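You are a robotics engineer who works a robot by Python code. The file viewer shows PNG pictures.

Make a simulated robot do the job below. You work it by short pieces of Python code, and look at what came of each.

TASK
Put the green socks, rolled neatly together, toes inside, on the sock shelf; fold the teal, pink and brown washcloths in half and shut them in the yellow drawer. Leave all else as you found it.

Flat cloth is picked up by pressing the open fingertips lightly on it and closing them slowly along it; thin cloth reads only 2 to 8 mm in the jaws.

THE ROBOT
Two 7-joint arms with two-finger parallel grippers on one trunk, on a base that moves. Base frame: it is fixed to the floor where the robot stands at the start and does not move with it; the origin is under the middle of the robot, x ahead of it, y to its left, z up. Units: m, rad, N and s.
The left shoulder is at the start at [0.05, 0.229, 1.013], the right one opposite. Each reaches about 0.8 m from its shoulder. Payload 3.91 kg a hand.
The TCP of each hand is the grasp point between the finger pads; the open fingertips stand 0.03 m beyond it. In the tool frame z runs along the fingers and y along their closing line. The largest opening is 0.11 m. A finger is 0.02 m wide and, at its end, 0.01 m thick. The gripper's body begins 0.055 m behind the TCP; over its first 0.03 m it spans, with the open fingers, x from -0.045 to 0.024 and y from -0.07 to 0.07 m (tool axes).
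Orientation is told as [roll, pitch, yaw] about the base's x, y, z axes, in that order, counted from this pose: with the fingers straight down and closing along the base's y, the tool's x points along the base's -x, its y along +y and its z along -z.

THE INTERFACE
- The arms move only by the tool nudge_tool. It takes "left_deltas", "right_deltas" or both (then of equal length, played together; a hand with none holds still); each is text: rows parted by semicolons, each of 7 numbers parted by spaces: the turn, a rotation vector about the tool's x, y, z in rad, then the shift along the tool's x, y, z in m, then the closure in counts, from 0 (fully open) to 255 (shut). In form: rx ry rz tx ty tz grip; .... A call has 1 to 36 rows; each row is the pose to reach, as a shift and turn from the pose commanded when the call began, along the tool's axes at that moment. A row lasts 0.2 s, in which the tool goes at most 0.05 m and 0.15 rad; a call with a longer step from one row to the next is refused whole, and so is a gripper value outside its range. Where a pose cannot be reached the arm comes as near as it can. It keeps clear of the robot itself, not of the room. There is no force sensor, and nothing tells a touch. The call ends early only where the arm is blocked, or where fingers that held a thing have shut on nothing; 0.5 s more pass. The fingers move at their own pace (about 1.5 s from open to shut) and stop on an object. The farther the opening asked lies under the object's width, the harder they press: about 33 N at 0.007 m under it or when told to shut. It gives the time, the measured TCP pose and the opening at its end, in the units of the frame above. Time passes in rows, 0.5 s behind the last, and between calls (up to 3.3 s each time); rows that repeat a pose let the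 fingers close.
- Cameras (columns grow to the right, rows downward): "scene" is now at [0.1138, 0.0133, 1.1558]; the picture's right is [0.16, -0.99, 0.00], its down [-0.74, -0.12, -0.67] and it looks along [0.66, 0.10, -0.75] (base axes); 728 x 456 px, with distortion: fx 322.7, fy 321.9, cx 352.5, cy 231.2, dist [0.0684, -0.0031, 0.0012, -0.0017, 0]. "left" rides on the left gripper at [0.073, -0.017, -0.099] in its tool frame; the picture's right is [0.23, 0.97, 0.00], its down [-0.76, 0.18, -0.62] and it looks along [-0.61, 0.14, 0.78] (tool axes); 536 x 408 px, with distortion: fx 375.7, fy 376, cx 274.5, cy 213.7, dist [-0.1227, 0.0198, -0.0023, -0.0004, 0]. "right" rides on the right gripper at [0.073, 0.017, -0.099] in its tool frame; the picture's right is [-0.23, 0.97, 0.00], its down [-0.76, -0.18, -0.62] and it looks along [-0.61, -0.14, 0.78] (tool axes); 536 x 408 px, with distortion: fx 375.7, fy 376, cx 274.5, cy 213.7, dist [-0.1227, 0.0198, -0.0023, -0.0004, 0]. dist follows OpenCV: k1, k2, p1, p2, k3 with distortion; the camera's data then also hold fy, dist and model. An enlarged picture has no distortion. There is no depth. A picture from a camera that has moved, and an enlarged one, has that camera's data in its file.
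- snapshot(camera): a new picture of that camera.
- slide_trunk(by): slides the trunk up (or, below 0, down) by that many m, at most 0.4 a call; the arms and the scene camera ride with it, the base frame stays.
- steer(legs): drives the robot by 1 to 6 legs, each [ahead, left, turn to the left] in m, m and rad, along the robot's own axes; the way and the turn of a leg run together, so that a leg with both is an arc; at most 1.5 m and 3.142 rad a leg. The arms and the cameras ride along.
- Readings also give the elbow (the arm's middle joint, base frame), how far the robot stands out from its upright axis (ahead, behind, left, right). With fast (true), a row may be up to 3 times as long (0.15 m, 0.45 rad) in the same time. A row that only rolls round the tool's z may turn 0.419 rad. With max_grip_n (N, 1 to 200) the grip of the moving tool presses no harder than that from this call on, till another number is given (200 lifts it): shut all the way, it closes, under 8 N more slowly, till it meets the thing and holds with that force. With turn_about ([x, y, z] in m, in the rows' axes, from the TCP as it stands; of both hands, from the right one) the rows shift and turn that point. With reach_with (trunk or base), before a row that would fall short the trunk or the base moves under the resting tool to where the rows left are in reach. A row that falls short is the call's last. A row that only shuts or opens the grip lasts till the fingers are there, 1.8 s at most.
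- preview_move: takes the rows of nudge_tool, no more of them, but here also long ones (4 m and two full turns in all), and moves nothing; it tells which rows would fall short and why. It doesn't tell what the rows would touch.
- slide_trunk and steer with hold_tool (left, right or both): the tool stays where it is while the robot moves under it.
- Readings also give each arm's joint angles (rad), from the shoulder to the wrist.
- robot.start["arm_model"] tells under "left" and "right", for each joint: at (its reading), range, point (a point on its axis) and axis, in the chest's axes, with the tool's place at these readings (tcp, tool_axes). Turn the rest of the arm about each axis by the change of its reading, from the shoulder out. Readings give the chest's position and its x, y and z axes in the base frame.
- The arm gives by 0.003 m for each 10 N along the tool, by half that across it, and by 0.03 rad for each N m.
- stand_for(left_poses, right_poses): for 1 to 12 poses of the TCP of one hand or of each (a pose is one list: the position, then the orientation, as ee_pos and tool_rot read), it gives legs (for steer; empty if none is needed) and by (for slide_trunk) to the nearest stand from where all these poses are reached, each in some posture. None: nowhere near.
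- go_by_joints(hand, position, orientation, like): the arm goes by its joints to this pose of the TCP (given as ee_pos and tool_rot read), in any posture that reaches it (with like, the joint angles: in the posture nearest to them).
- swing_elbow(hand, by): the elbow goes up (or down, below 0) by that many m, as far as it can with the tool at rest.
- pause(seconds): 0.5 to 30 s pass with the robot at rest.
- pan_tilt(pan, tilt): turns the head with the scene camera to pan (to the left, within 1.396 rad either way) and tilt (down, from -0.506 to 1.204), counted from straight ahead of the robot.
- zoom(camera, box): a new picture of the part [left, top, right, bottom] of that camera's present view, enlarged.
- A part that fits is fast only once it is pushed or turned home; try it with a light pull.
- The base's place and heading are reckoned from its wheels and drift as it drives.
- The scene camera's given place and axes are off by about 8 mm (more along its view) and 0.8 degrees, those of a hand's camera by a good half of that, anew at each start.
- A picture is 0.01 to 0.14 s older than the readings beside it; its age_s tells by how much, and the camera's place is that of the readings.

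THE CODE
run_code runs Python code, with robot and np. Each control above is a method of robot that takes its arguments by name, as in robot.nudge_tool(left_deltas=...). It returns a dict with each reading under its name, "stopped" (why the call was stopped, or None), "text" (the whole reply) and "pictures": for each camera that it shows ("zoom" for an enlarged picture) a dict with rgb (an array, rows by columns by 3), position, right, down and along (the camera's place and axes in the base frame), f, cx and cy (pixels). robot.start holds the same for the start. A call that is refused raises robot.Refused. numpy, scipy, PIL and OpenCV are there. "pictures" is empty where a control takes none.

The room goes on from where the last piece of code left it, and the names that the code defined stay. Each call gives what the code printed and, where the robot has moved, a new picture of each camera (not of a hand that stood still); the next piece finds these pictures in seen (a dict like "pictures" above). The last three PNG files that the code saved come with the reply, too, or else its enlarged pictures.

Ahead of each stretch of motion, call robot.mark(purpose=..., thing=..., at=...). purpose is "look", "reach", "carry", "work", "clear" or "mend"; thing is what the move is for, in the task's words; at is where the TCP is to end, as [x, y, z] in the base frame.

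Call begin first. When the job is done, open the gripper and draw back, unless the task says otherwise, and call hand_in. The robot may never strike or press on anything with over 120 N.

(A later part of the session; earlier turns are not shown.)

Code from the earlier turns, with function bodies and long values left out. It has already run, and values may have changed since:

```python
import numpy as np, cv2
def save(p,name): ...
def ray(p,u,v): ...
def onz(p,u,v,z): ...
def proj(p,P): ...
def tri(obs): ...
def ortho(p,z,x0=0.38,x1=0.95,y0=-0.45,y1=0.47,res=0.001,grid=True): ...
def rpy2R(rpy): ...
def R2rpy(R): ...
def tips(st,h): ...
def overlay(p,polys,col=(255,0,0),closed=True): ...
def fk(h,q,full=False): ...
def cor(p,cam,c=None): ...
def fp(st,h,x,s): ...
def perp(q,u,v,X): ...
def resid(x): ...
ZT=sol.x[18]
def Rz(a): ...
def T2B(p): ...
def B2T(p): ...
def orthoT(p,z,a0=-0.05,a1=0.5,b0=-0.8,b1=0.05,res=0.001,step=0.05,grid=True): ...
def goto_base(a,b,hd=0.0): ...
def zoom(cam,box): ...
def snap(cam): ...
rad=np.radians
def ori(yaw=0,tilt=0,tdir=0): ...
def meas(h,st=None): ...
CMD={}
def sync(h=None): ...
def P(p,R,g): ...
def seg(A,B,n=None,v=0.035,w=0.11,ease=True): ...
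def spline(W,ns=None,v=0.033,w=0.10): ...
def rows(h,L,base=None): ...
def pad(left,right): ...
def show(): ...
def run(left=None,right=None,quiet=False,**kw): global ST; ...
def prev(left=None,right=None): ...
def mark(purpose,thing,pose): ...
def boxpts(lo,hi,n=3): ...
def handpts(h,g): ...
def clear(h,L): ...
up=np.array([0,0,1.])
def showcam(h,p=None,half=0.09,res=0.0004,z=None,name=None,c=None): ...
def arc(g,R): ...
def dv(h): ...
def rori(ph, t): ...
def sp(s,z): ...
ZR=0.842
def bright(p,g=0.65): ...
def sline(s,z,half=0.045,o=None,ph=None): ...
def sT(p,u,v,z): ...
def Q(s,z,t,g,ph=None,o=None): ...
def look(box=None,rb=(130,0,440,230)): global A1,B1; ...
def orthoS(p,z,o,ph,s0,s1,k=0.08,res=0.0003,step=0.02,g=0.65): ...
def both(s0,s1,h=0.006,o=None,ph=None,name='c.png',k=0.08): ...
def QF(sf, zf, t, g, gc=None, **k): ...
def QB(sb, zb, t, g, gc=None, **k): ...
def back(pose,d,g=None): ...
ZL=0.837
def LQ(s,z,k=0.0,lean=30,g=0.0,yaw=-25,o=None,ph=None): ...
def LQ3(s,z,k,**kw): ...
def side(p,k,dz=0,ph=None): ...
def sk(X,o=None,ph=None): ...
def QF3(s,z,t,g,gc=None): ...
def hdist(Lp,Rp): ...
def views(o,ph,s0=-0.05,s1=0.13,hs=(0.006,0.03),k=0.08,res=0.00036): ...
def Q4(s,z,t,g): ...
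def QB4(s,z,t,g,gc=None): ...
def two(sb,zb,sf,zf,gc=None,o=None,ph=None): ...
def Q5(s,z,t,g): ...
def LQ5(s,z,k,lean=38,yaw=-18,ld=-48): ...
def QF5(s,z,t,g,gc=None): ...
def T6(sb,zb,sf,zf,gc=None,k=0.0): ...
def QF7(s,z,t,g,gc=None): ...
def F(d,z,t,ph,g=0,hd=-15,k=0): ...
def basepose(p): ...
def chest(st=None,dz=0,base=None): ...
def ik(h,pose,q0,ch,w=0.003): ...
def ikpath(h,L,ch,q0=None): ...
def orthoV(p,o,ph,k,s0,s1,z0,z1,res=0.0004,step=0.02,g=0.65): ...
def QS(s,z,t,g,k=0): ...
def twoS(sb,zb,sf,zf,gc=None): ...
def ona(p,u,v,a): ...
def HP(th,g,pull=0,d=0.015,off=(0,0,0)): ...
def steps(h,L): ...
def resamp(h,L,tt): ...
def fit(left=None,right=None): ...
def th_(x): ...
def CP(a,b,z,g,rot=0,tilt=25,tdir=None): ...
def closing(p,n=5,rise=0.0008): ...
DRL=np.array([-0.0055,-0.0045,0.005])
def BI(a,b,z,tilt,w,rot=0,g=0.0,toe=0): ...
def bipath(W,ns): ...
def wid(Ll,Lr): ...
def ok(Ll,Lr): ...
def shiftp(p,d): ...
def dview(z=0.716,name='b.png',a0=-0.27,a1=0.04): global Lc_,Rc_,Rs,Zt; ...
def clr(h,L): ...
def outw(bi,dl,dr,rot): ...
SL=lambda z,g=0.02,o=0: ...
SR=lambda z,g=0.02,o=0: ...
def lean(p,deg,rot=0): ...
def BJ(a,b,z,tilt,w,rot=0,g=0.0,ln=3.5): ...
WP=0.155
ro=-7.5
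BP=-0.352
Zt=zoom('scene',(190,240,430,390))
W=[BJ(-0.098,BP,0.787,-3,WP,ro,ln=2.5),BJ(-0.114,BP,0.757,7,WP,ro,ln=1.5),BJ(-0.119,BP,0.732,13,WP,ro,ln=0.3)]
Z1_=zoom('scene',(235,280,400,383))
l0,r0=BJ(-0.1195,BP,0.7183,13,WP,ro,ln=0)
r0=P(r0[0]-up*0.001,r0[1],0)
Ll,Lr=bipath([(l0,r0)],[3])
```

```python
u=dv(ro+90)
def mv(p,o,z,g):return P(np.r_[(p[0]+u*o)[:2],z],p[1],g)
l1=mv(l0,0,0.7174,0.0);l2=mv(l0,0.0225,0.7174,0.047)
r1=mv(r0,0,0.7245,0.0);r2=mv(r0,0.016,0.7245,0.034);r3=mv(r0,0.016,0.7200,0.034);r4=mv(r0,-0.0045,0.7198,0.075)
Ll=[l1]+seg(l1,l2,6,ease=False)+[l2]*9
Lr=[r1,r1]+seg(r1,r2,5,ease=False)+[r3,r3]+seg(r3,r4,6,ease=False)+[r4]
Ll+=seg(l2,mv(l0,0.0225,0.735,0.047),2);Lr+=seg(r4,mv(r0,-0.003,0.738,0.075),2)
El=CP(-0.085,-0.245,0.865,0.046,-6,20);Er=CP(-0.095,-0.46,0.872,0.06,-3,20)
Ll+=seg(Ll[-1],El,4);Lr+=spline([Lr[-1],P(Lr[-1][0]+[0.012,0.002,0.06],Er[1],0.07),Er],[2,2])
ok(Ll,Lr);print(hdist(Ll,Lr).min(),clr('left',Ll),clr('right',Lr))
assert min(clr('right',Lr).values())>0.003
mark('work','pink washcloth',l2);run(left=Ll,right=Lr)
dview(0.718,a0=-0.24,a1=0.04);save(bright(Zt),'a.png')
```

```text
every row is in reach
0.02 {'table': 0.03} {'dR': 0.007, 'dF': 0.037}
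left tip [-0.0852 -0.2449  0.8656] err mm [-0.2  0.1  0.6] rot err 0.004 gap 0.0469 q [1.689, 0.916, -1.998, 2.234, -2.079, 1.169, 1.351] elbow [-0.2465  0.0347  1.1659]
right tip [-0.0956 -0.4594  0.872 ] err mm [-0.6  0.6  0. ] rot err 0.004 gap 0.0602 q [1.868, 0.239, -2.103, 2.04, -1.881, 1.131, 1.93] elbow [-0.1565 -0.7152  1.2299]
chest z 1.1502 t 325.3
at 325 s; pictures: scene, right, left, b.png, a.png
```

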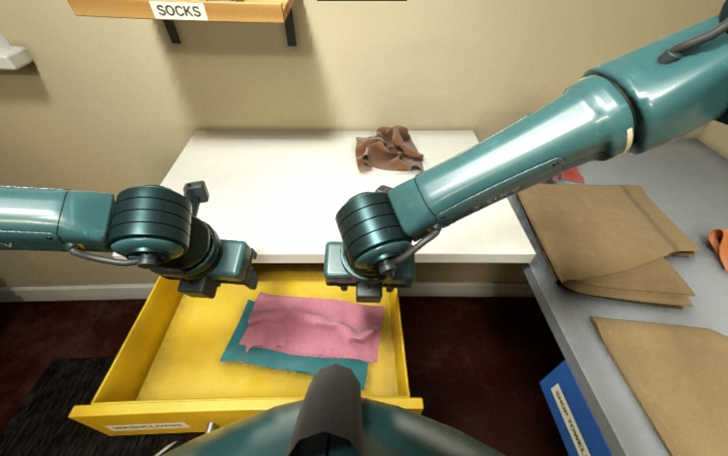

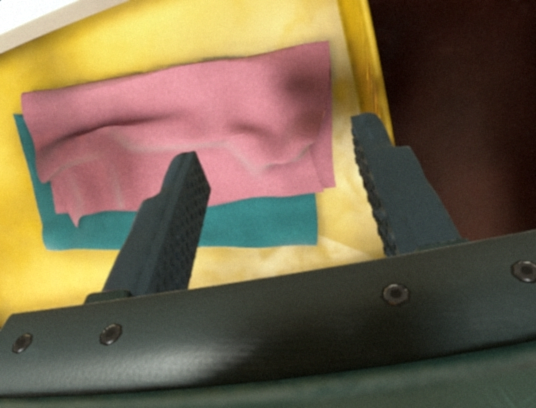

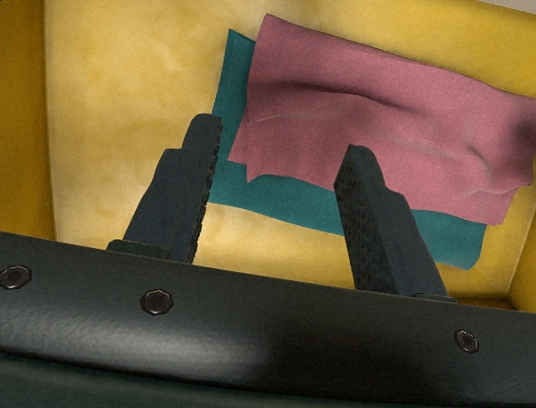

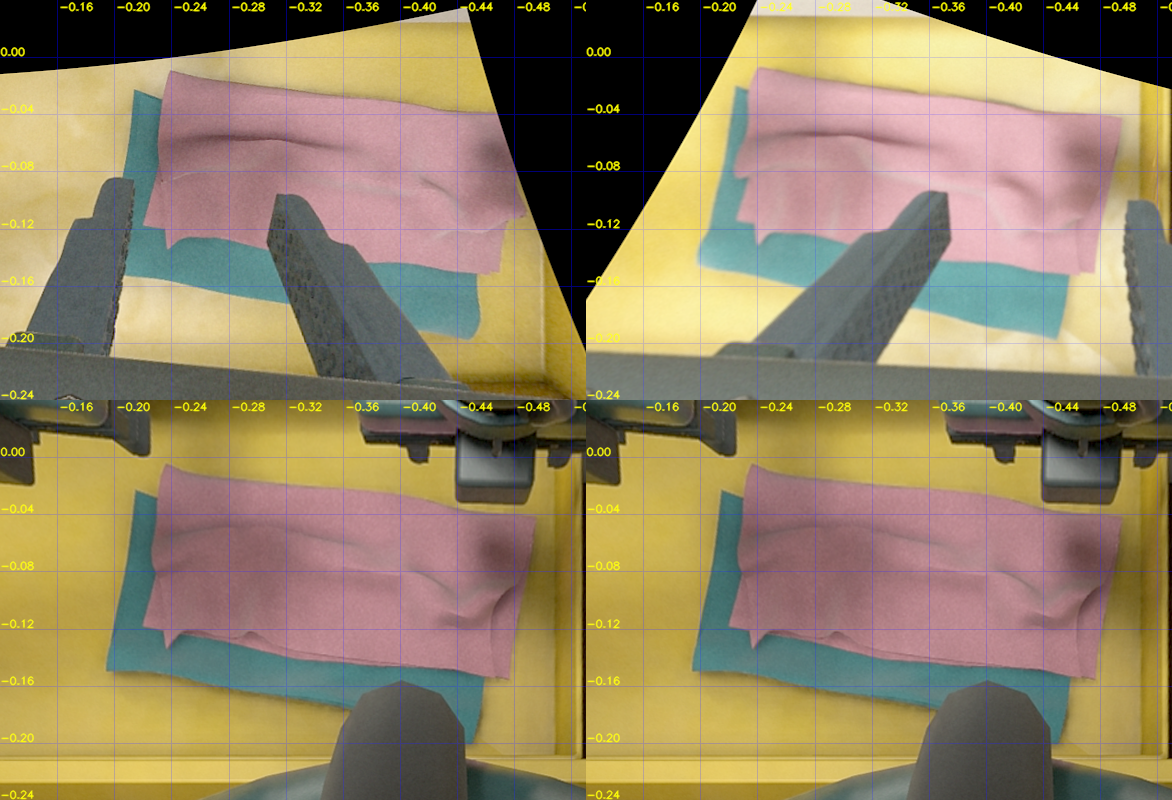

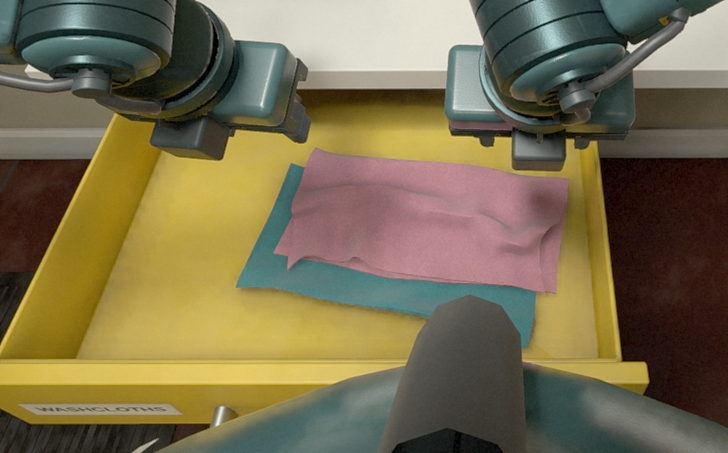

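```python
Z1_=zoom('scene',(215,280,400,395));save(bright(Z1_,0.85),'a.png')
Lz=zoom('left',(200,0,400,220));Rz_=zoom('right',(190,25,390,225))
save(np.hstack([bright(Lz,0.6),bright(Rz_,0.7)]),'b.png')
```

```text
at 325 s; pictures: a.png, b.png
```

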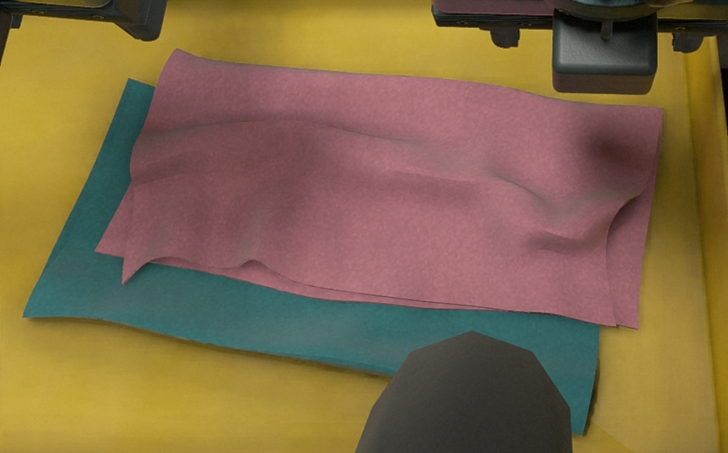

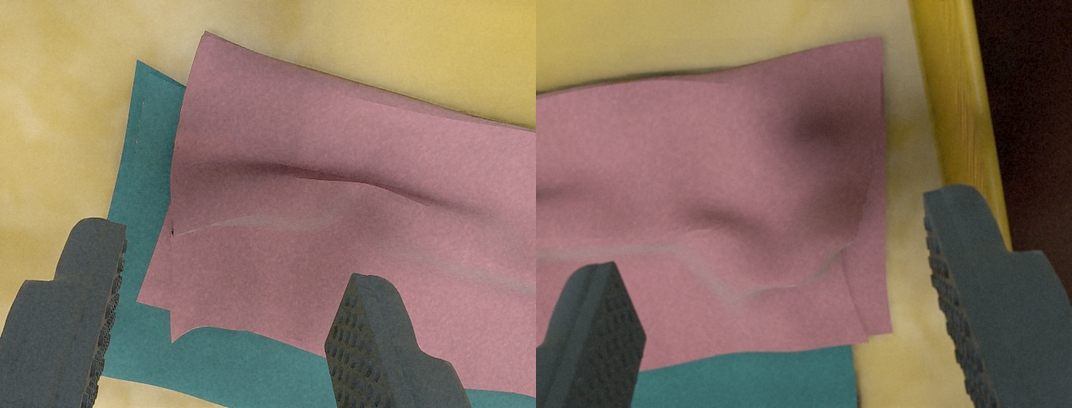

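```python
Zb=zoom('scene',(345,120,440,180));save(bright(Zb,0.55),'a.png')
save(bright(orthoT(Zb,ZT+0.002,0.23,0.46,-0.64,-0.41,0.0003,0.02),0.55),'b.png')
qR=np.array([1.419,0.103,-1.693,0.595,-1.686,0.892,0.309]);qL=np.array([1.354,-0.293,-1.735,0.623,-1.958,0.745,0.564])
for dz in (0,-0.1):
  for nm,h,a,b,ro_,q0 in (('Rcorner','right',0.28,-0.60,3,qR),('Rmid','right',0.278,-0.53,8,qR),('Rtongue','right',0.275,-0.46,14,qR),('Ltongue','left',0.275,-0.458,-20,qL)):
    print(dz,nm,[(t,round(ik(h,CP(a,b,0.848,0,ro_,t),q0,chest(dz=dz))[0][3],2),round(ik(h,CP(a,b,0.848,0,ro_,t),q0,chest(dz=dz))[1],3)) for t in (35,40,45,50,55)])
```

```text
0 Rcorner [(35, np.float64(0.14), 0.007), (40, np.float64(0.36), 0.0), (45, np.float64(0.57), 0.0), (50, np.float64(0.69), 0.0), (55, np.float64(0.76), 0.0)]
0 Rmid [(35, np.float64(0.13), 0.013), (40, np.float64(0.15), 0.002), (45, np.float64(0.45), 0.0), (50, np.float64(0.6), 0.0), (55, np.float64(0.69), 0.0)]
0 Rtongue [(35, np.float64(0.13), 0.023), (40, np.float64(0.14), 0.013), (45, np.float64(0.14), 0.003), (50, np.float64(0.39), 0.0), (55, np.float64(0.53), 0.0)]
0 Ltongue [(35, np.float64(0.13), 0.037), (40, np.float64(0.13), 0.027), (45, np.float64(0.14), 0.018), (50, np.float64(0.14), 0.01), (55, np.float64(0.15), 0.004)]
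-0.1 Rcorner [(35, np.float64(0.34), 0.0), (40, np.float64(0.62), 0.0), (45, np.float64(0.77), 0.0), (50, np.float64(0.88), 0.0), (55, np.float64(0.96), 0.0)]
-0.1 Rmid [(35, np.float64(0.15), 0.003), (40, np.float64(0.51), 0.0), (45, np.float64(0.7), 0.0), (50, np.float64(0.82), 0.0), (55, np.float64(0.91), 0.0)]
-0.1 Rtongue [(35, np.float64(0.14), 0.013), (40, np.float64(0.18), 0.001), (45, np.float64(0.53), 0.0), (50, np.float64(0.69), 0.0), (55, np.float64(0.8), 0.0)]
-0.1 Ltongue [(35, np.float64(0.13), 0.026), (40, np.float64(0.14), 0.015), (45, np.float64(0.15), 0.004), (50, np.float64(0.44), 0.0), (55, np.float64(0.6), 0.0)]
at 325 s; pictures: a.png, b.png
```

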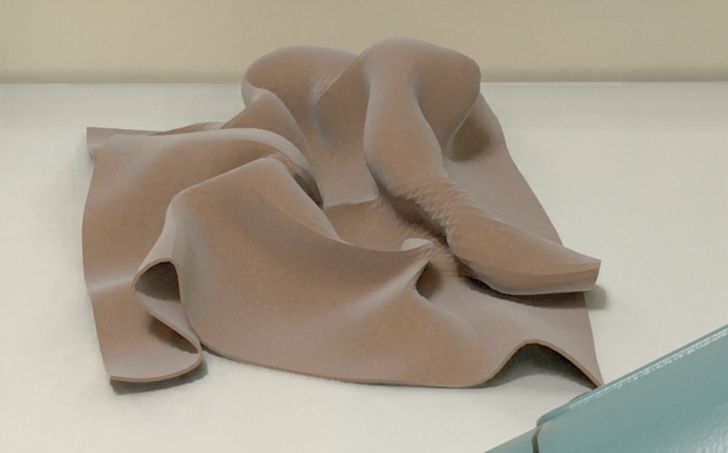

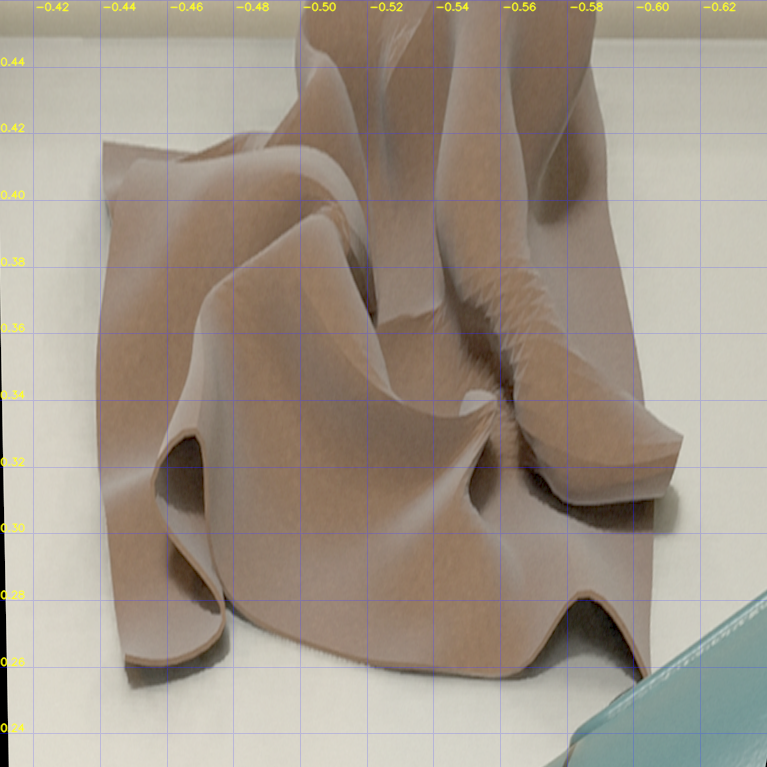

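```python
def zc(h,t):return (0.8392 if h=='left' else 0.8442)+0.01*np.sin(rad(t))
PB=CP(0.2695,-0.541,zc('right',46)-0.0016,0,7,46)
W=[(CP(-0.06,-0.28,0.885,0.03,-8,20),CP(0.05,-0.51,0.895,0.03,2,33)),(CP(-0.02,-0.31,0.885,0.02,-10,20),CP(0.235,-0.54,0.872,0,7,45)),(CP(-0.015,-0.315,0.885,0.02,-10,20),PB)]
Ll,Lr=bipath(W,[4,5,3]);ok(Ll,Lr);print(hdist(Ll,Lr).min(),clr('left',Ll),clr('right',Lr))
mark('reach','brown washcloth',PB);run(left=Ll,right=Lr)
Rz_=snap('right');save(bright(Rz_,0.55),'b.png')
```

```text
every row is in reach
0.08 {'table': 0.049} {'table': 0.0}
left tip [-0.0147 -0.3152  0.8852] err mm [ 0.3 -0.2  0.2] rot err 0.006 gap 0.019 q [1.681, 0.641, -1.897, 1.93, -1.918, 1.152, 1.218] elbow [-0.1908 -0.0301  1.174 ]
right tip [ 0.27   -0.54    0.8505] err mm [0.5 1.  0.7] rot err 0.006 gap 0.0 q [1.457, 0.112, -2.046, 0.637, -1.791, 0.49, 0.761] elbow [-0.1443 -0.6747  1.108 ]
chest z 1.1516 t 328.1
at 328 s; pictures: scene, right, left, b.png
```

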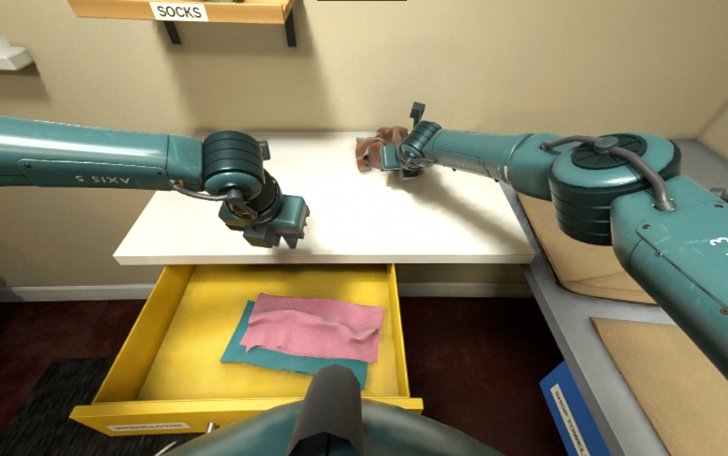

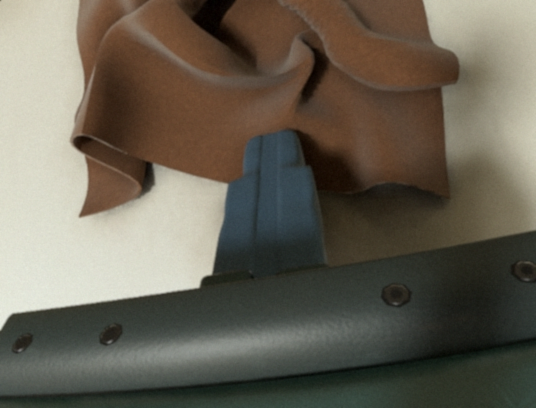

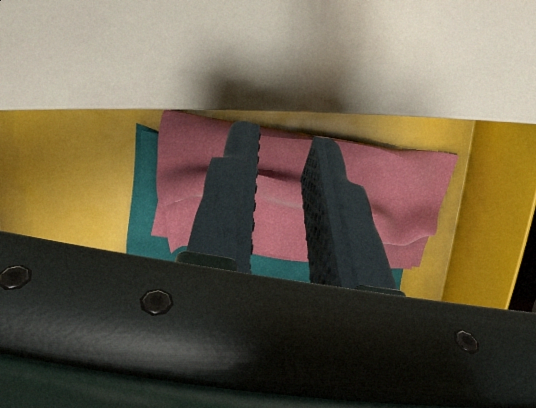

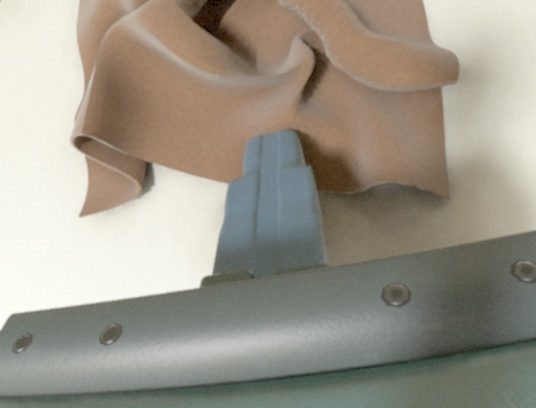

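```python
def DP(a,b,t,pr):return CP(a+0.01*np.cos(rad(t)),b,zc('right',t)-pr,0,7,t)
p0=DP(0.2625,-0.541,46,0.003)
Lr=[p0]+seg(p0,DP(0.035,-0.505,30,0.0028),13)
r=prev(right=Lr);assert 'every row is in reach' in r['text'];print(hdist([CMD['left']],Lr).min(),clr('right',Lr))
mark('work','brown washcloth',Lr[-1]);run(right=Lr)
Zb=zoom('scene',(305,150,475,257));save(bright(Zb,0.55),'a.png')
```

```text
every row is in reach
0.066 {'table': -0.001}
left tip [-0.0151 -0.3153  0.8854] err mm [-0.1 -0.3  0.4] rot err 0.006 gap 0.019 q [1.682, 0.641, -1.897, 1.932, -1.916, 1.154, 1.218] elbow [-0.191  -0.0302  1.1729]
right tip [ 0.0439 -0.5046  0.8476] err mm [0.2 0.4 1.2] rot err 0.008 gap 0.0 q [1.752, 0.379, -2.173, 1.737, -2.108, 0.894, 1.522] elbow [-0.161  -0.7576  1.1928]
chest z 1.1508 t 331.3
at 331 s; pictures: scene, right, a.png
```

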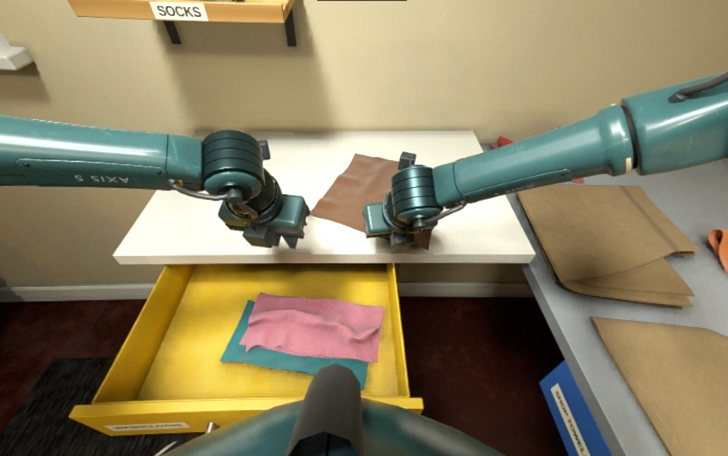

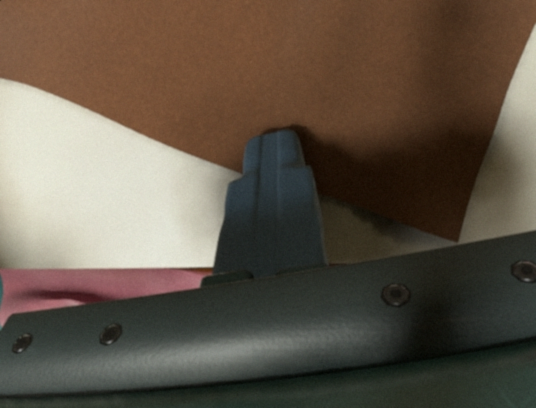

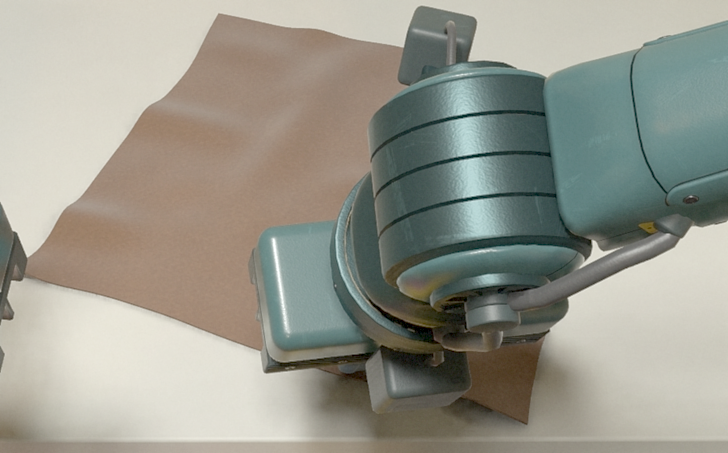

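```python
pts={n:B2T(onz(Zb,*uv,ZT+0.002)) for n,uv in(('NL',(19,276)),('NR',(528,423)),('FL',(219,13)),('e1',(130,307)),('e2',(255,350)),('l1',(65,210)),('l2',(145,110)),('r1',(545,336)),('f1',(400,47)))}
for k_,v in pts.items():print(k_,np.round(v,4))
print(np.linalg.norm(pts['NL']-pts['NR']),np.linalg.norm(pts['NL']-pts['FL']))
Rc_=snap('right');print([np.round(B2T(onz(Rc_,*uv,ZR+0.002)),4) for uv in((458,241),(330,200),(490,135))])
save(bright(orthoT(Zb,ZT+0.002,-0.01,0.35,-0.66,-0.30,0.0005,0.02),0.55),'b.png')
```

```text
NL [ 0.1038 -0.3389  0.8353]
NR [ 0.0073 -0.5753  0.8353]
FL [ 0.3382 -0.4392  0.8353]
e1 [ 0.0817 -0.3948  0.8353]
e2 [ 0.0527 -0.4546  0.8353]
l1 [ 0.1537 -0.3581  0.8353]
l2 [ 0.2398 -0.3969  0.8353]
r1 [ 0.0613 -0.5921  0.8353]
f1 [ 0.301  -0.5466  0.8353]
0.2553709460462717 0.2549704117519841
[array([ 0.0032, -0.5757,  0.844 ]), array([ 0.0231, -0.5245,  0.844 ]), array([ 0.0449, -0.5887,  0.844 ])]
at 331 s; pictures: b.png
```

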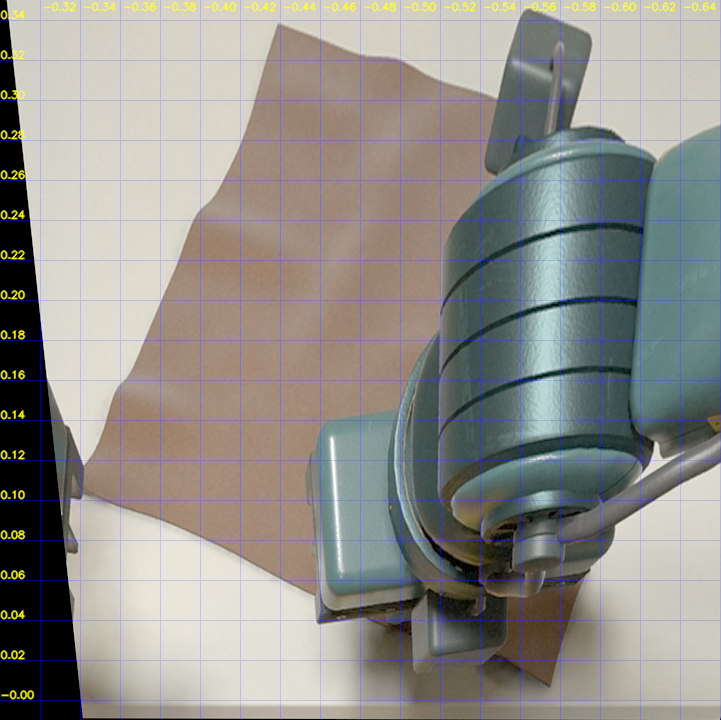

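```python
cl=CMD['left'];cr=CMD['right']
HL=CP(0.110,-0.3705,0.857,0.046,-21.5,15);HR=CP(0.0304,-0.5543,0.862,0.046,-20.5,15)
Lr=spline([cr,P(cr[0]+[0,-0.002,0.013],CP(0,0,0,0,4,28)[1],0.008),HR],[2,5])
Ll=spline([cl,CP(0.06,-0.345,0.878,0.035,-16,17),HL],[3,4])
Ll,Lr=fit(Ll,Lr);ok(Ll,Lr);print(hdist(Ll,Lr).min(),clr('left',Ll),clr('right',Lr))
mark('reach','brown washcloth',HL);run(left=Ll,right=Lr)
Lc_=snap('left');Rc_=snap('right')
save(np.hstack([bright(orthoS(Lc_,ZL+0.002,np.r_[HL[0][:2],0],-21.5,-0.05,0.05,0.06,0.00022,0.01,0.5),1),bright(orthoS(Rc_,ZR+0.002,np.r_[HR[0][:2],0],-20.5,-0.05,0.05,0.06,0.00022,0.01,0.5),1)]),'b.png')
```

```text
every row is in reach
0.033 {'table': 0.017} {'table': 0.007}
left tip [ 0.1095 -0.3707  0.8575] err mm [-0.5 -0.2  0.5] rot err 0.002 gap 0.0462 q [1.545, 0.264, -1.812, 1.143, -1.628, 1.107, 0.55] elbow [-0.1457 -0.1383  1.1391]
right tip [ 0.0302 -0.5539  0.8619] err mm [-0.2  0.4 -0.1] rot err 0.004 gap 0.0459 q [1.778, 0.412, -2.107, 1.607, -1.674, 1.107, 1.585] elbow [-0.1655 -0.7667  1.2021]
chest z 1.1517 t 333.3
at 333 s; pictures: scene, right, left, b.png
```

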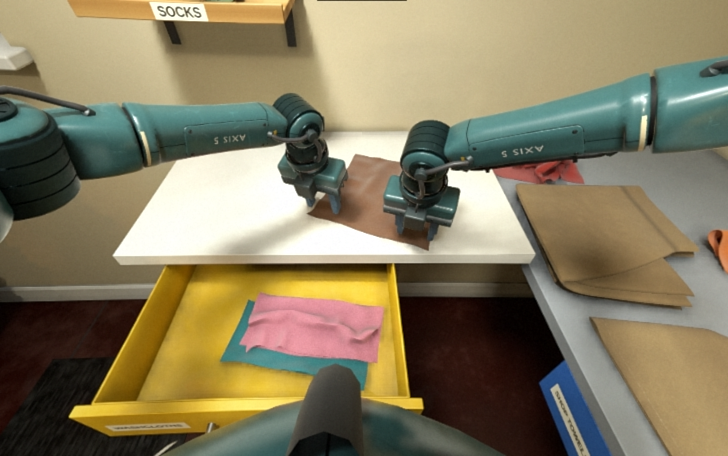

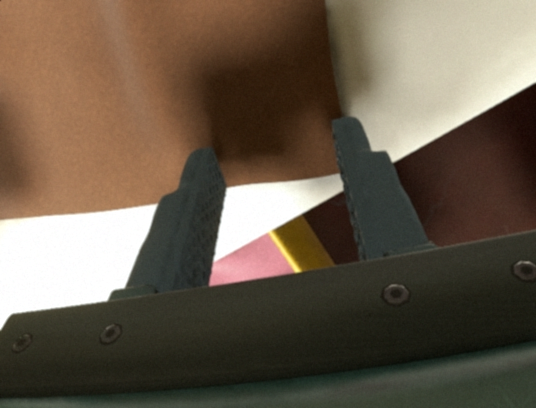

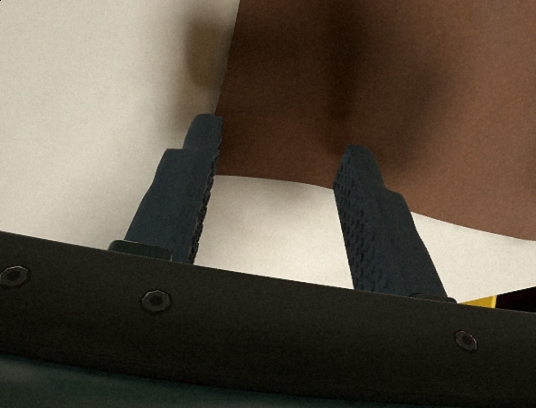

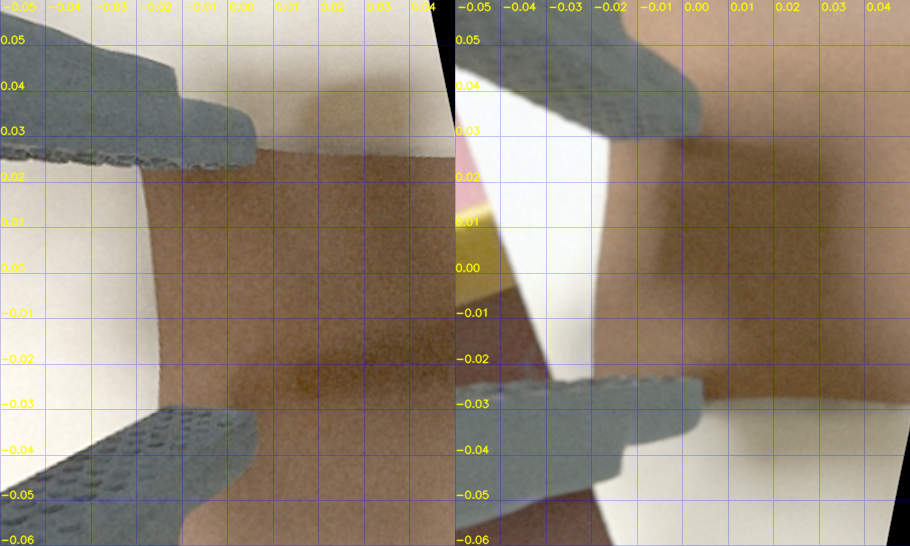

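```python
PLb=P(np.r_[(HL[0]+dv(-21.5)*0.002)[:2],0.8392],HL[1],0.046);PRb=P(np.r_[(HR[0]+dv(-20.5)*0.002)[:2],0.8431],HR[1],0.046)
def cl_(p,sg,rot,n=7):
    o=[]
    for i in range(1,n+1):
        f=i/n;o.append(lean(P(p[0]+(-sg*dv(rot+90)*0.0215+up*0.0005)*f,p[1],0.046*(1-f)),sg*3.5*max(0,(f-0.55)/0.45),rot))
    return o+[P(o[-1][0]+up*0.0006,o[-1][1],0),P(o[-1][0]+up*0.0015,o[-1][1],0)]
Ll=seg(CMD['left'],PLb,3)+[PLb]+cl_(PLb,1,-21.5);Lr=seg(CMD['right'],PRb,3)+[PRb]+cl_(PRb,-1,-20.5)
ok(Ll,Lr);print(hdist(Ll,Lr).min(),wid(Ll,Lr)[-1])
run(left=Ll,right=Lr)
Lz=zoom('left',(150,50,410,248));Rz_=zoom('right',(150,50,410,248))
save(np.hstack([bright(Lz,0.5),bright(Rz_,0.5)]),'b.png')
```

```text
every row is in reach
0.028 0.151
left tip [ 0.1037 -0.3911  0.8417] err mm [-0.3  0.1  0.5] rot err 0.003 gap 0.0024 q [1.499, 0.237, -1.792, 1.112, -1.613, 1.072, 0.545] elbow [-0.1454 -0.1467  1.1249]
right tip [ 0.04   -0.5352  0.8459] err mm [ 0.2 -0.4  0.8] rot err 0.006 gap 0.0024 q [1.723, 0.382, -2.087, 1.553, -1.698, 1.049, 1.599] elbow [-0.1599 -0.7576  1.1859]
chest z 1.1517 t 336.1
at 336 s; pictures: scene, right, left, b.png
```

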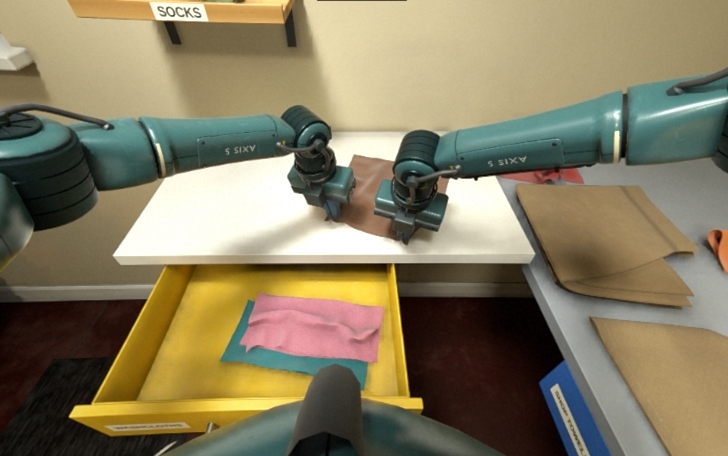

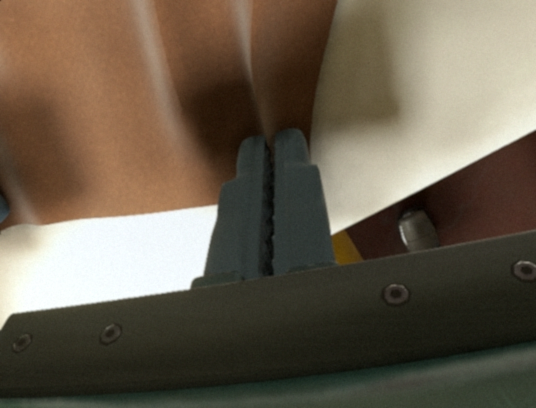

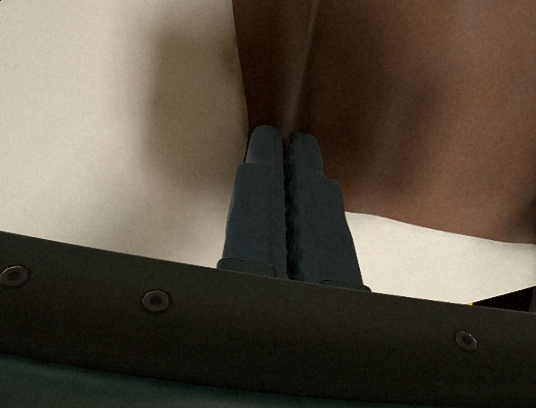

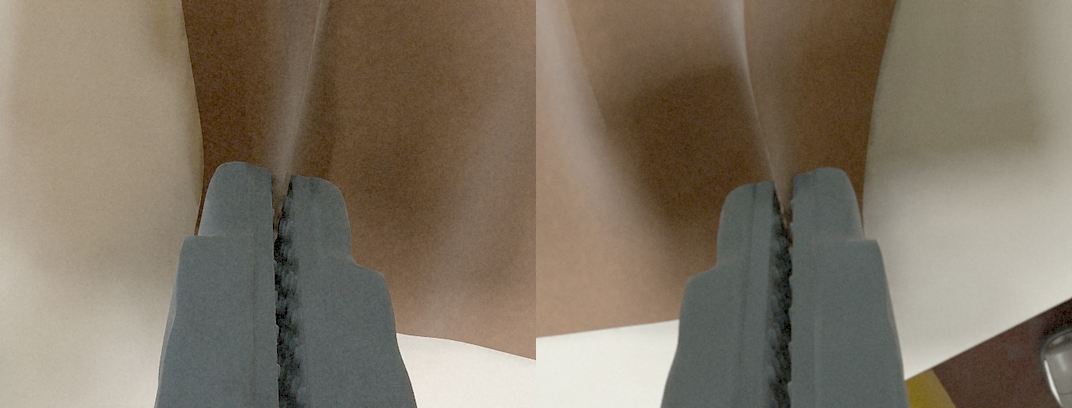

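```python
WB=0.154;BB=-0.335;ro=-7.5
W=[BJ(0.065,-0.455,0.878,10,WB,-20),BJ(0.02,-0.42,0.985,-5,WB,-15),BJ(-0.07,-0.365,1.06,-18,WB,-10),BJ(-0.155,BB,1.035,-27,WB,ro),BJ(-0.172,BB,0.99,-28,WB,ro)]
Ll,Lr=bipath(W,[2,4,5,4,2]);print(hdist(Ll,Lr).min(),clr('left',Ll),clr('right',Lr),wid(Ll,Lr).max());ok(Ll,Lr)
mark('carry','brown washcloth',BJ(-0.115,BB,0.725,13,WB,ro)[0]);run(left=Ll,right=Lr)
Zt=zoom('scene',(150,240,430,415));save(bright(Zt,0.65),'a.png')
```

```text
0.028 {'table': 0.018} {'table': 0.018} 0.155
every row is in reach
left tip [-0.162  -0.2582  0.99  ] err mm [-0.   0.5 -0. ] rot err 0.005 gap 0.0024 q [1.831, 0.74, -1.794, 1.855, -0.97, 1.716, 0.949] elbow [-0.2142 -0.0053  1.2102]
right tip [-0.1874 -0.4151  0.9945] err mm [ 0.1  0.7 -0.5] rot err 0.006 gap 0.0024 q [1.826, 0.3, -1.747, 1.737, -0.85, 1.415, 1.44] elbow [-0.159  -0.7311  1.2251]
chest z 1.1518 t 340.1
at 340 s; pictures: scene, right, left, a.png
```

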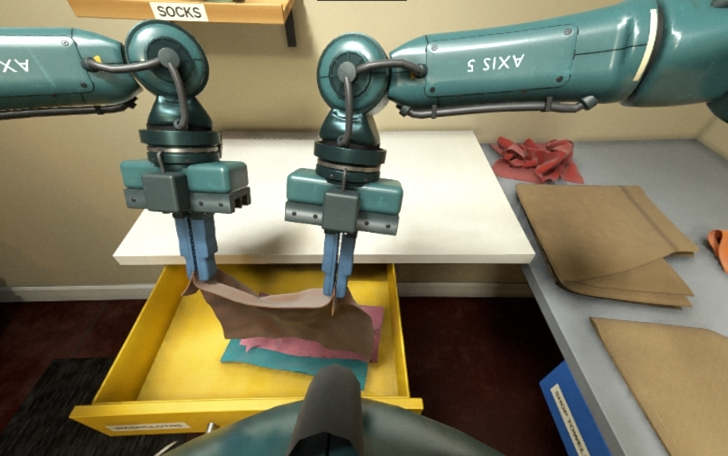

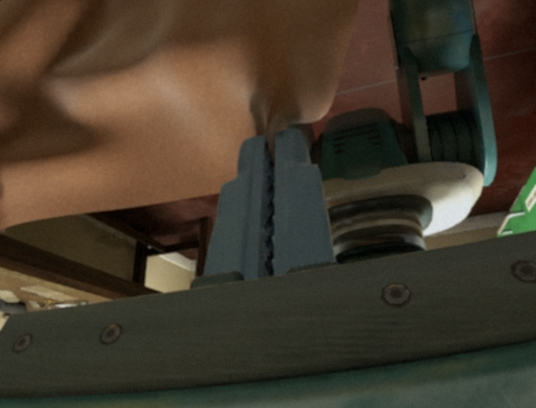

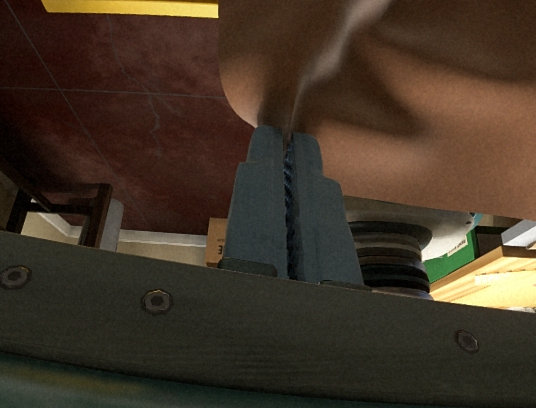

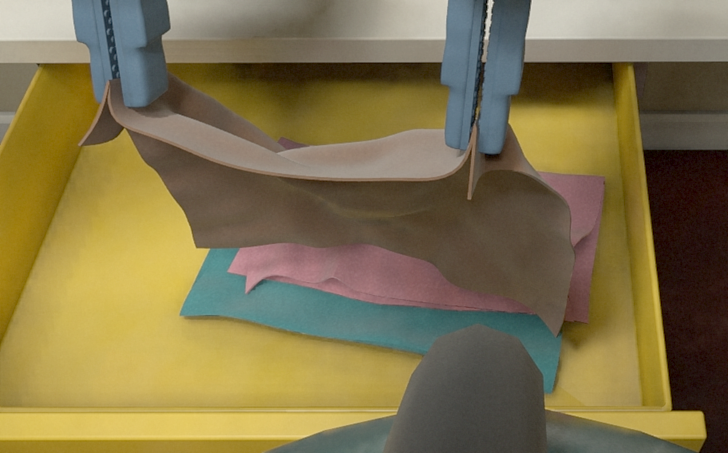

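```python
E_=[(195,247),(290,243),(370,245),(430,262),(450,283),(520,300),(557,337)]
for z in (0.74,0.76,0.78):
    X=np.array([B2T(onz(Zt,*uv,z)) for uv in E_]);print(z,np.round(X[:,0],3),np.round(X[[0,-1],1],3),np.linalg.norm(np.diff(X,axis=0),axis=1).sum())
```

```text
0.74 [-0.112 -0.109 -0.111 -0.123 -0.138 -0.15  -0.174] [-0.202 -0.454] 0.2718053896851618
0.76 [-0.122 -0.119 -0.12  -0.133 -0.147 -0.158 -0.182] [-0.211 -0.454] 0.26213182761026455
0.78 [-0.132 -0.129 -0.13  -0.142 -0.156 -0.167 -0.19 ] [-0.219 -0.453] 0.2524582655353673
at 340 s; pictures: none, as the robot has not moved
```

```python
BB=-0.342
W=[BJ(-0.188,BB,0.960,-28,WB,ro),BJ(-0.163,BB,0.932,-28,WB,ro),BJ(-0.072,BB,0.860,-25,WB,ro),BJ(-0.055,BB,0.842,-23,WB,ro)]
Ll,Lr=bipath(W,[2,2,5,2]);ok(Ll,Lr);print(clr('left',Ll),clr('right',Lr))
mark('work','brown washcloth',W[-1][0]);run(left=Ll,right=Lr)
Zt=zoom('scene',(190,240,430,390));save(bright(Zt,0.65),'a.png')
save(bright(orthoT(Zt,0.723,-0.21,0.04,-0.53,-0.16,0.0005,0.02),0.65),'b.png')
```

```text
every row is in reach
{'table': 0.033} {}
left tip [-0.0452 -0.2655  0.842 ] err mm [-0.3  0.1 -0. ] rot err 0.008 gap 0.0024 q [1.546, 0.497, -1.888, 1.321, -1.215, 1.527, 0.618] elbow [-0.1686 -0.0697  1.1391]
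right tip [-0.0701 -0.4226  0.8473] err mm [0.4 0.2 0.3] rot err 0.004 gap 0.0024 q [1.555, 0.154, -1.897, 1.234, -1.07, 1.37, 1.077] elbow [-0.1426 -0.6867  1.1399]
chest z 1.1517 t 345.5
at 346 s; pictures: scene, right, left, a.png, b.png
```

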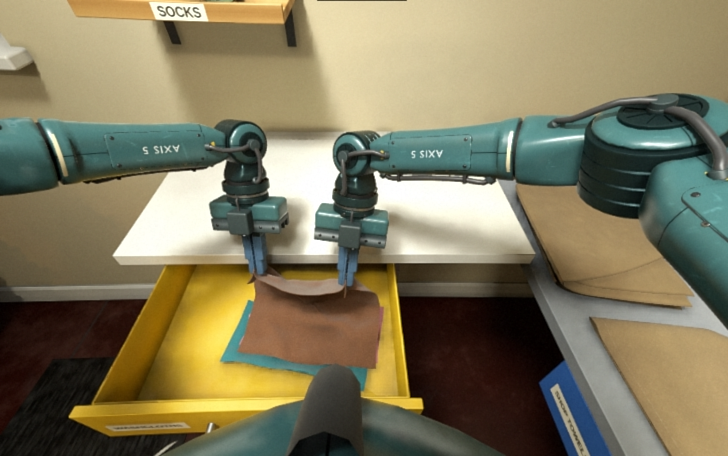

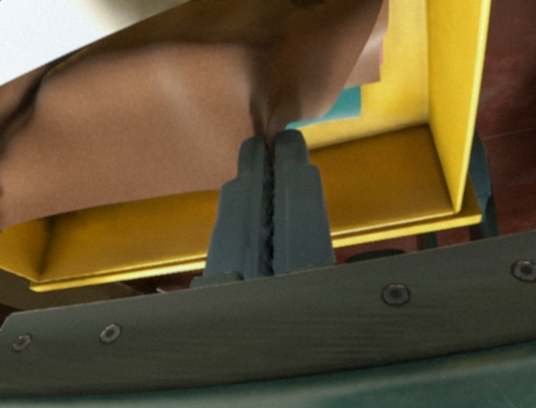

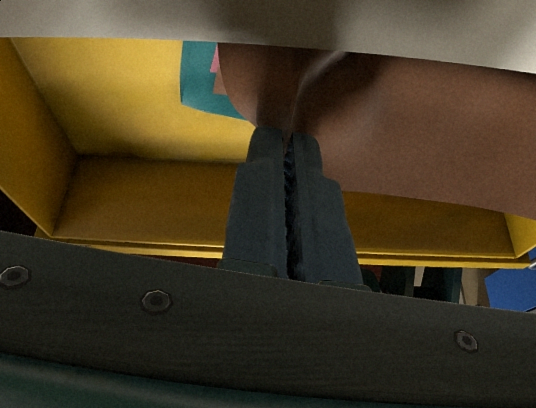

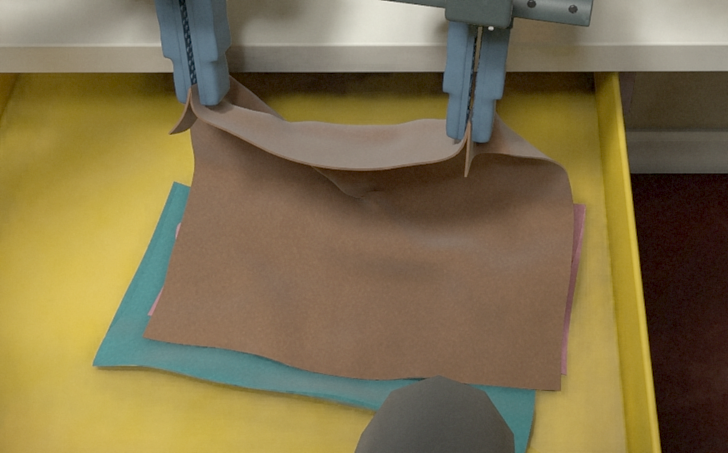

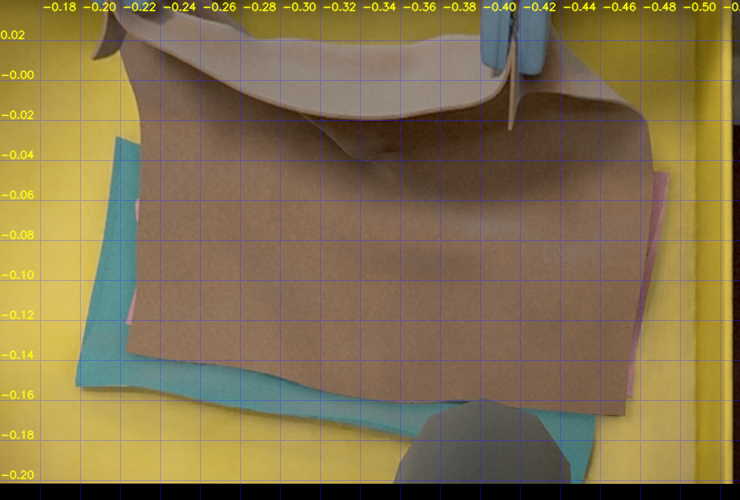

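```python
BB=-0.3495
W=[BJ(-0.090,-0.345,0.826,-14,WB,ro),BJ(-0.121,-0.348,0.797,-3,WB,ro,ln=2.5),BJ(-0.139,BB,0.762,7,WB,ro,ln=1.5),BJ(-0.138,BB,0.736,12,WB,ro,ln=0.3)]
Ll,Lr=bipath(W,[2,2,2,2]);ok(Ll,Lr);print(hdist(Ll,Lr).min(),clr('left',Ll),clr('right',Lr))
assert min(clr('right',Lr).values())>0.005 and min(clr('left',Ll).values())>0.01
mark('work','brown washcloth',W[-1][0]);run(left=Ll,right=Lr)
Z1_=zoom('scene',(225,280,400,390));save(bright(orthoT(Z1_,0.723,-0.19,0.02,-0.50,-0.19,0.0003,0.02),0.6),'c.png')
Lc_=snap('left');Rc_=snap('right');Rs=shiftp(Rc_,DRL)
save(np.hstack([bright(orthoT(Lc_,0.723,-0.19,-0.05,-0.35,-0.19,0.0003,0.02),0.5),bright(orthoT(Rs,0.723,-0.19,-0.05,-0.51,-0.35,0.0003,0.02),0.5)]),'b.png')
```

```text
every row is in reach
0.02 {'table': 0.047, 'dF': 0.046} {'dR': 0.021, 'dF': 0.026}
left tip [-0.1284 -0.2733  0.7369] err mm [-0.5 -0.2  0.9] rot err 0.003 gap 0.0024 q [1.433, 0.716, -2.14, 2.068, -2.26, 1.028, 1.497] elbow [-0.2082 -0.0101  1.1051]
right tip [-0.1538 -0.4301  0.7412] err mm [-0.2  0.3  0.2] rot err 0.003 gap 0.0024 q [1.602, 0.026, -2.269, 1.874, -2.007, 1.002, 2.168] elbow [-0.1411 -0.6508  1.1461]
chest z 1.1494 t 347.9
at 348 s; pictures: scene, right, left, c.png, b.png
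```

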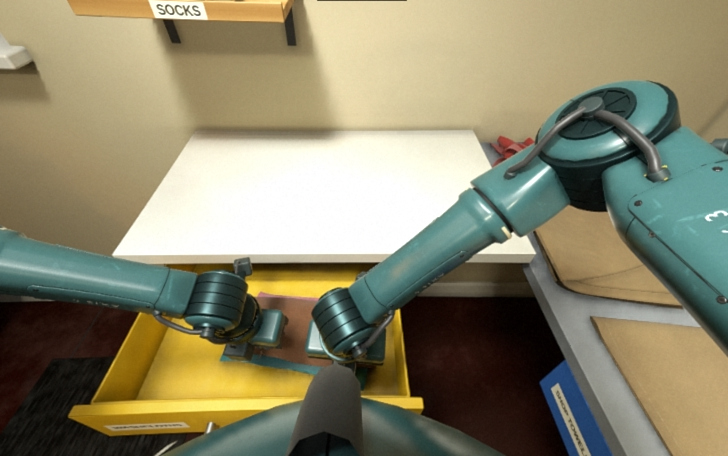

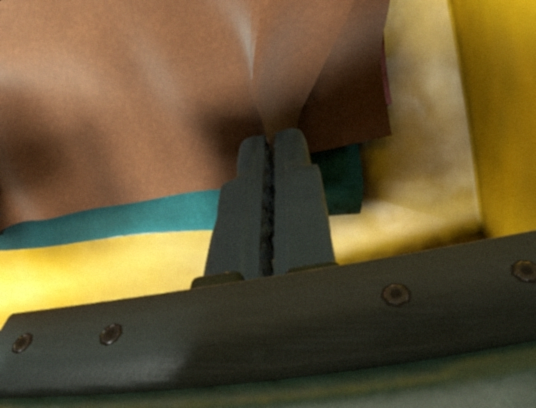

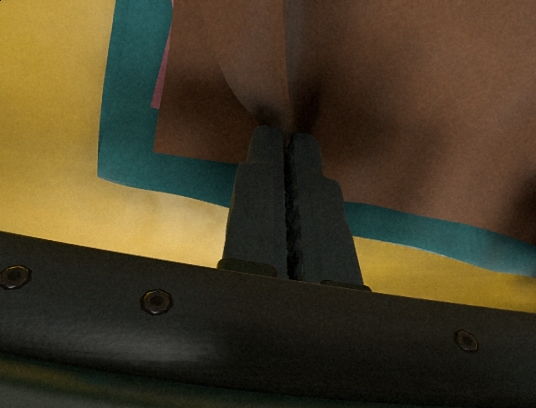

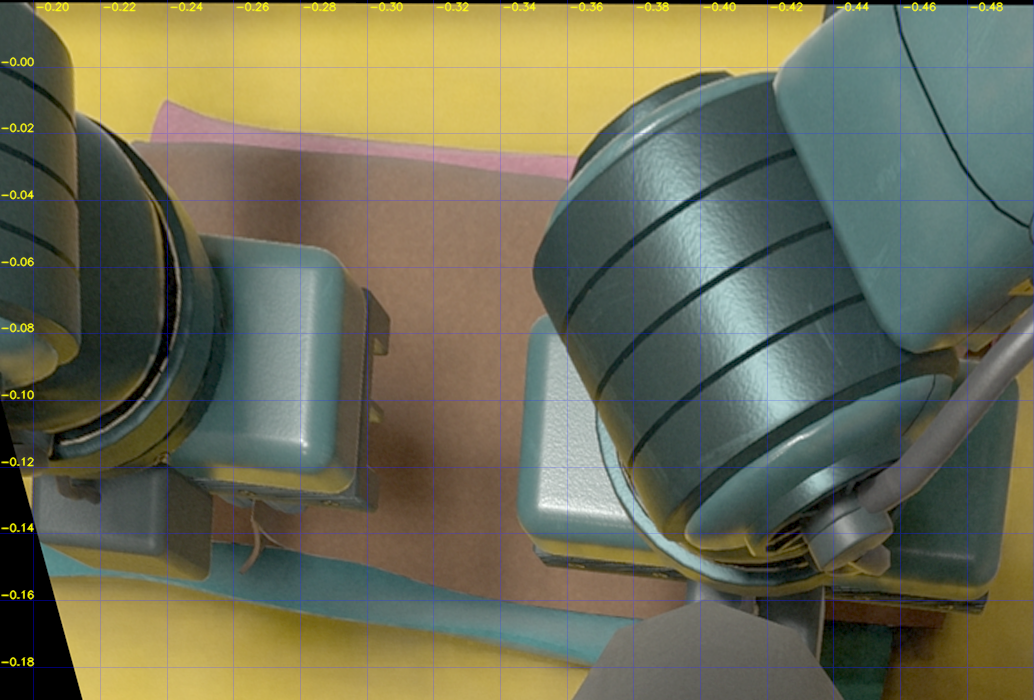

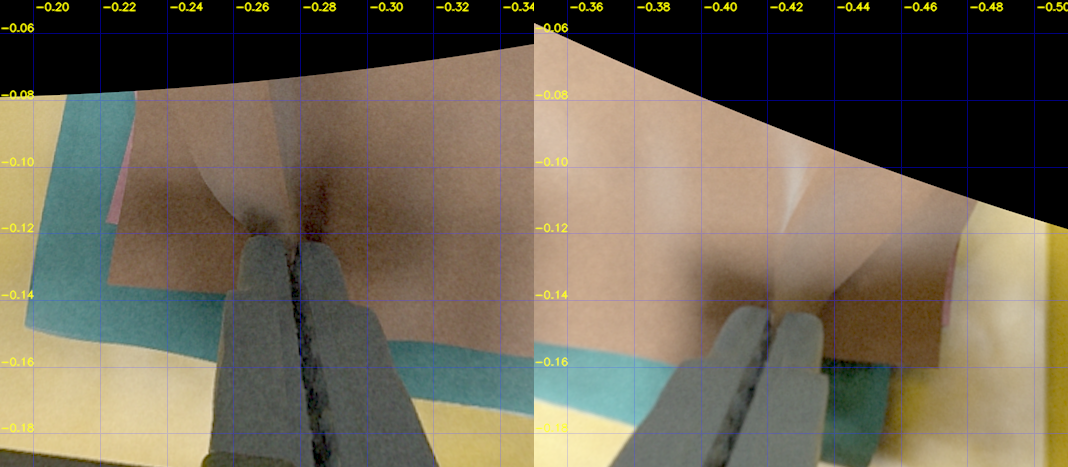

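```python
l0,r0=BJ(-0.130,BB-0.001,0.7203,12,WB,ro,ln=0);r0=P(r0[0]-up*0.002,r0[1],0)
l1_,r1_=BJ(-0.130,BB-0.001,0.729,12,WB,ro,ln=0)
Ll,Lr=bipath([(l1_,r1_),(l0,r0)],[2,2]);print(clr('right',Lr));run(left=Ll,right=Lr)
```

```text
{'dR': 0.013, 'dF': 0.03}
left tip [-0.1202 -0.2742  0.721 ] err mm [-0.3 -0.   0.7] rot err 0.003 gap 0.0024 q [1.391, 0.679, -2.142, 1.991, -2.274, 1.0, 1.487] elbow [-0.2033 -0.0187  1.098 ]
right tip [-0.1455 -0.4307  0.724 ] err mm [0.1 0.7 0.7] rot err 0.007 gap 0.0024 q [1.503, 0.058, -2.241, 1.805, -2.061, 1.031, 2.107] elbow [-0.1426 -0.6609  1.1199]
chest z 1.1535 t 349.1
at 349 s; pictures: scene, right, left
```

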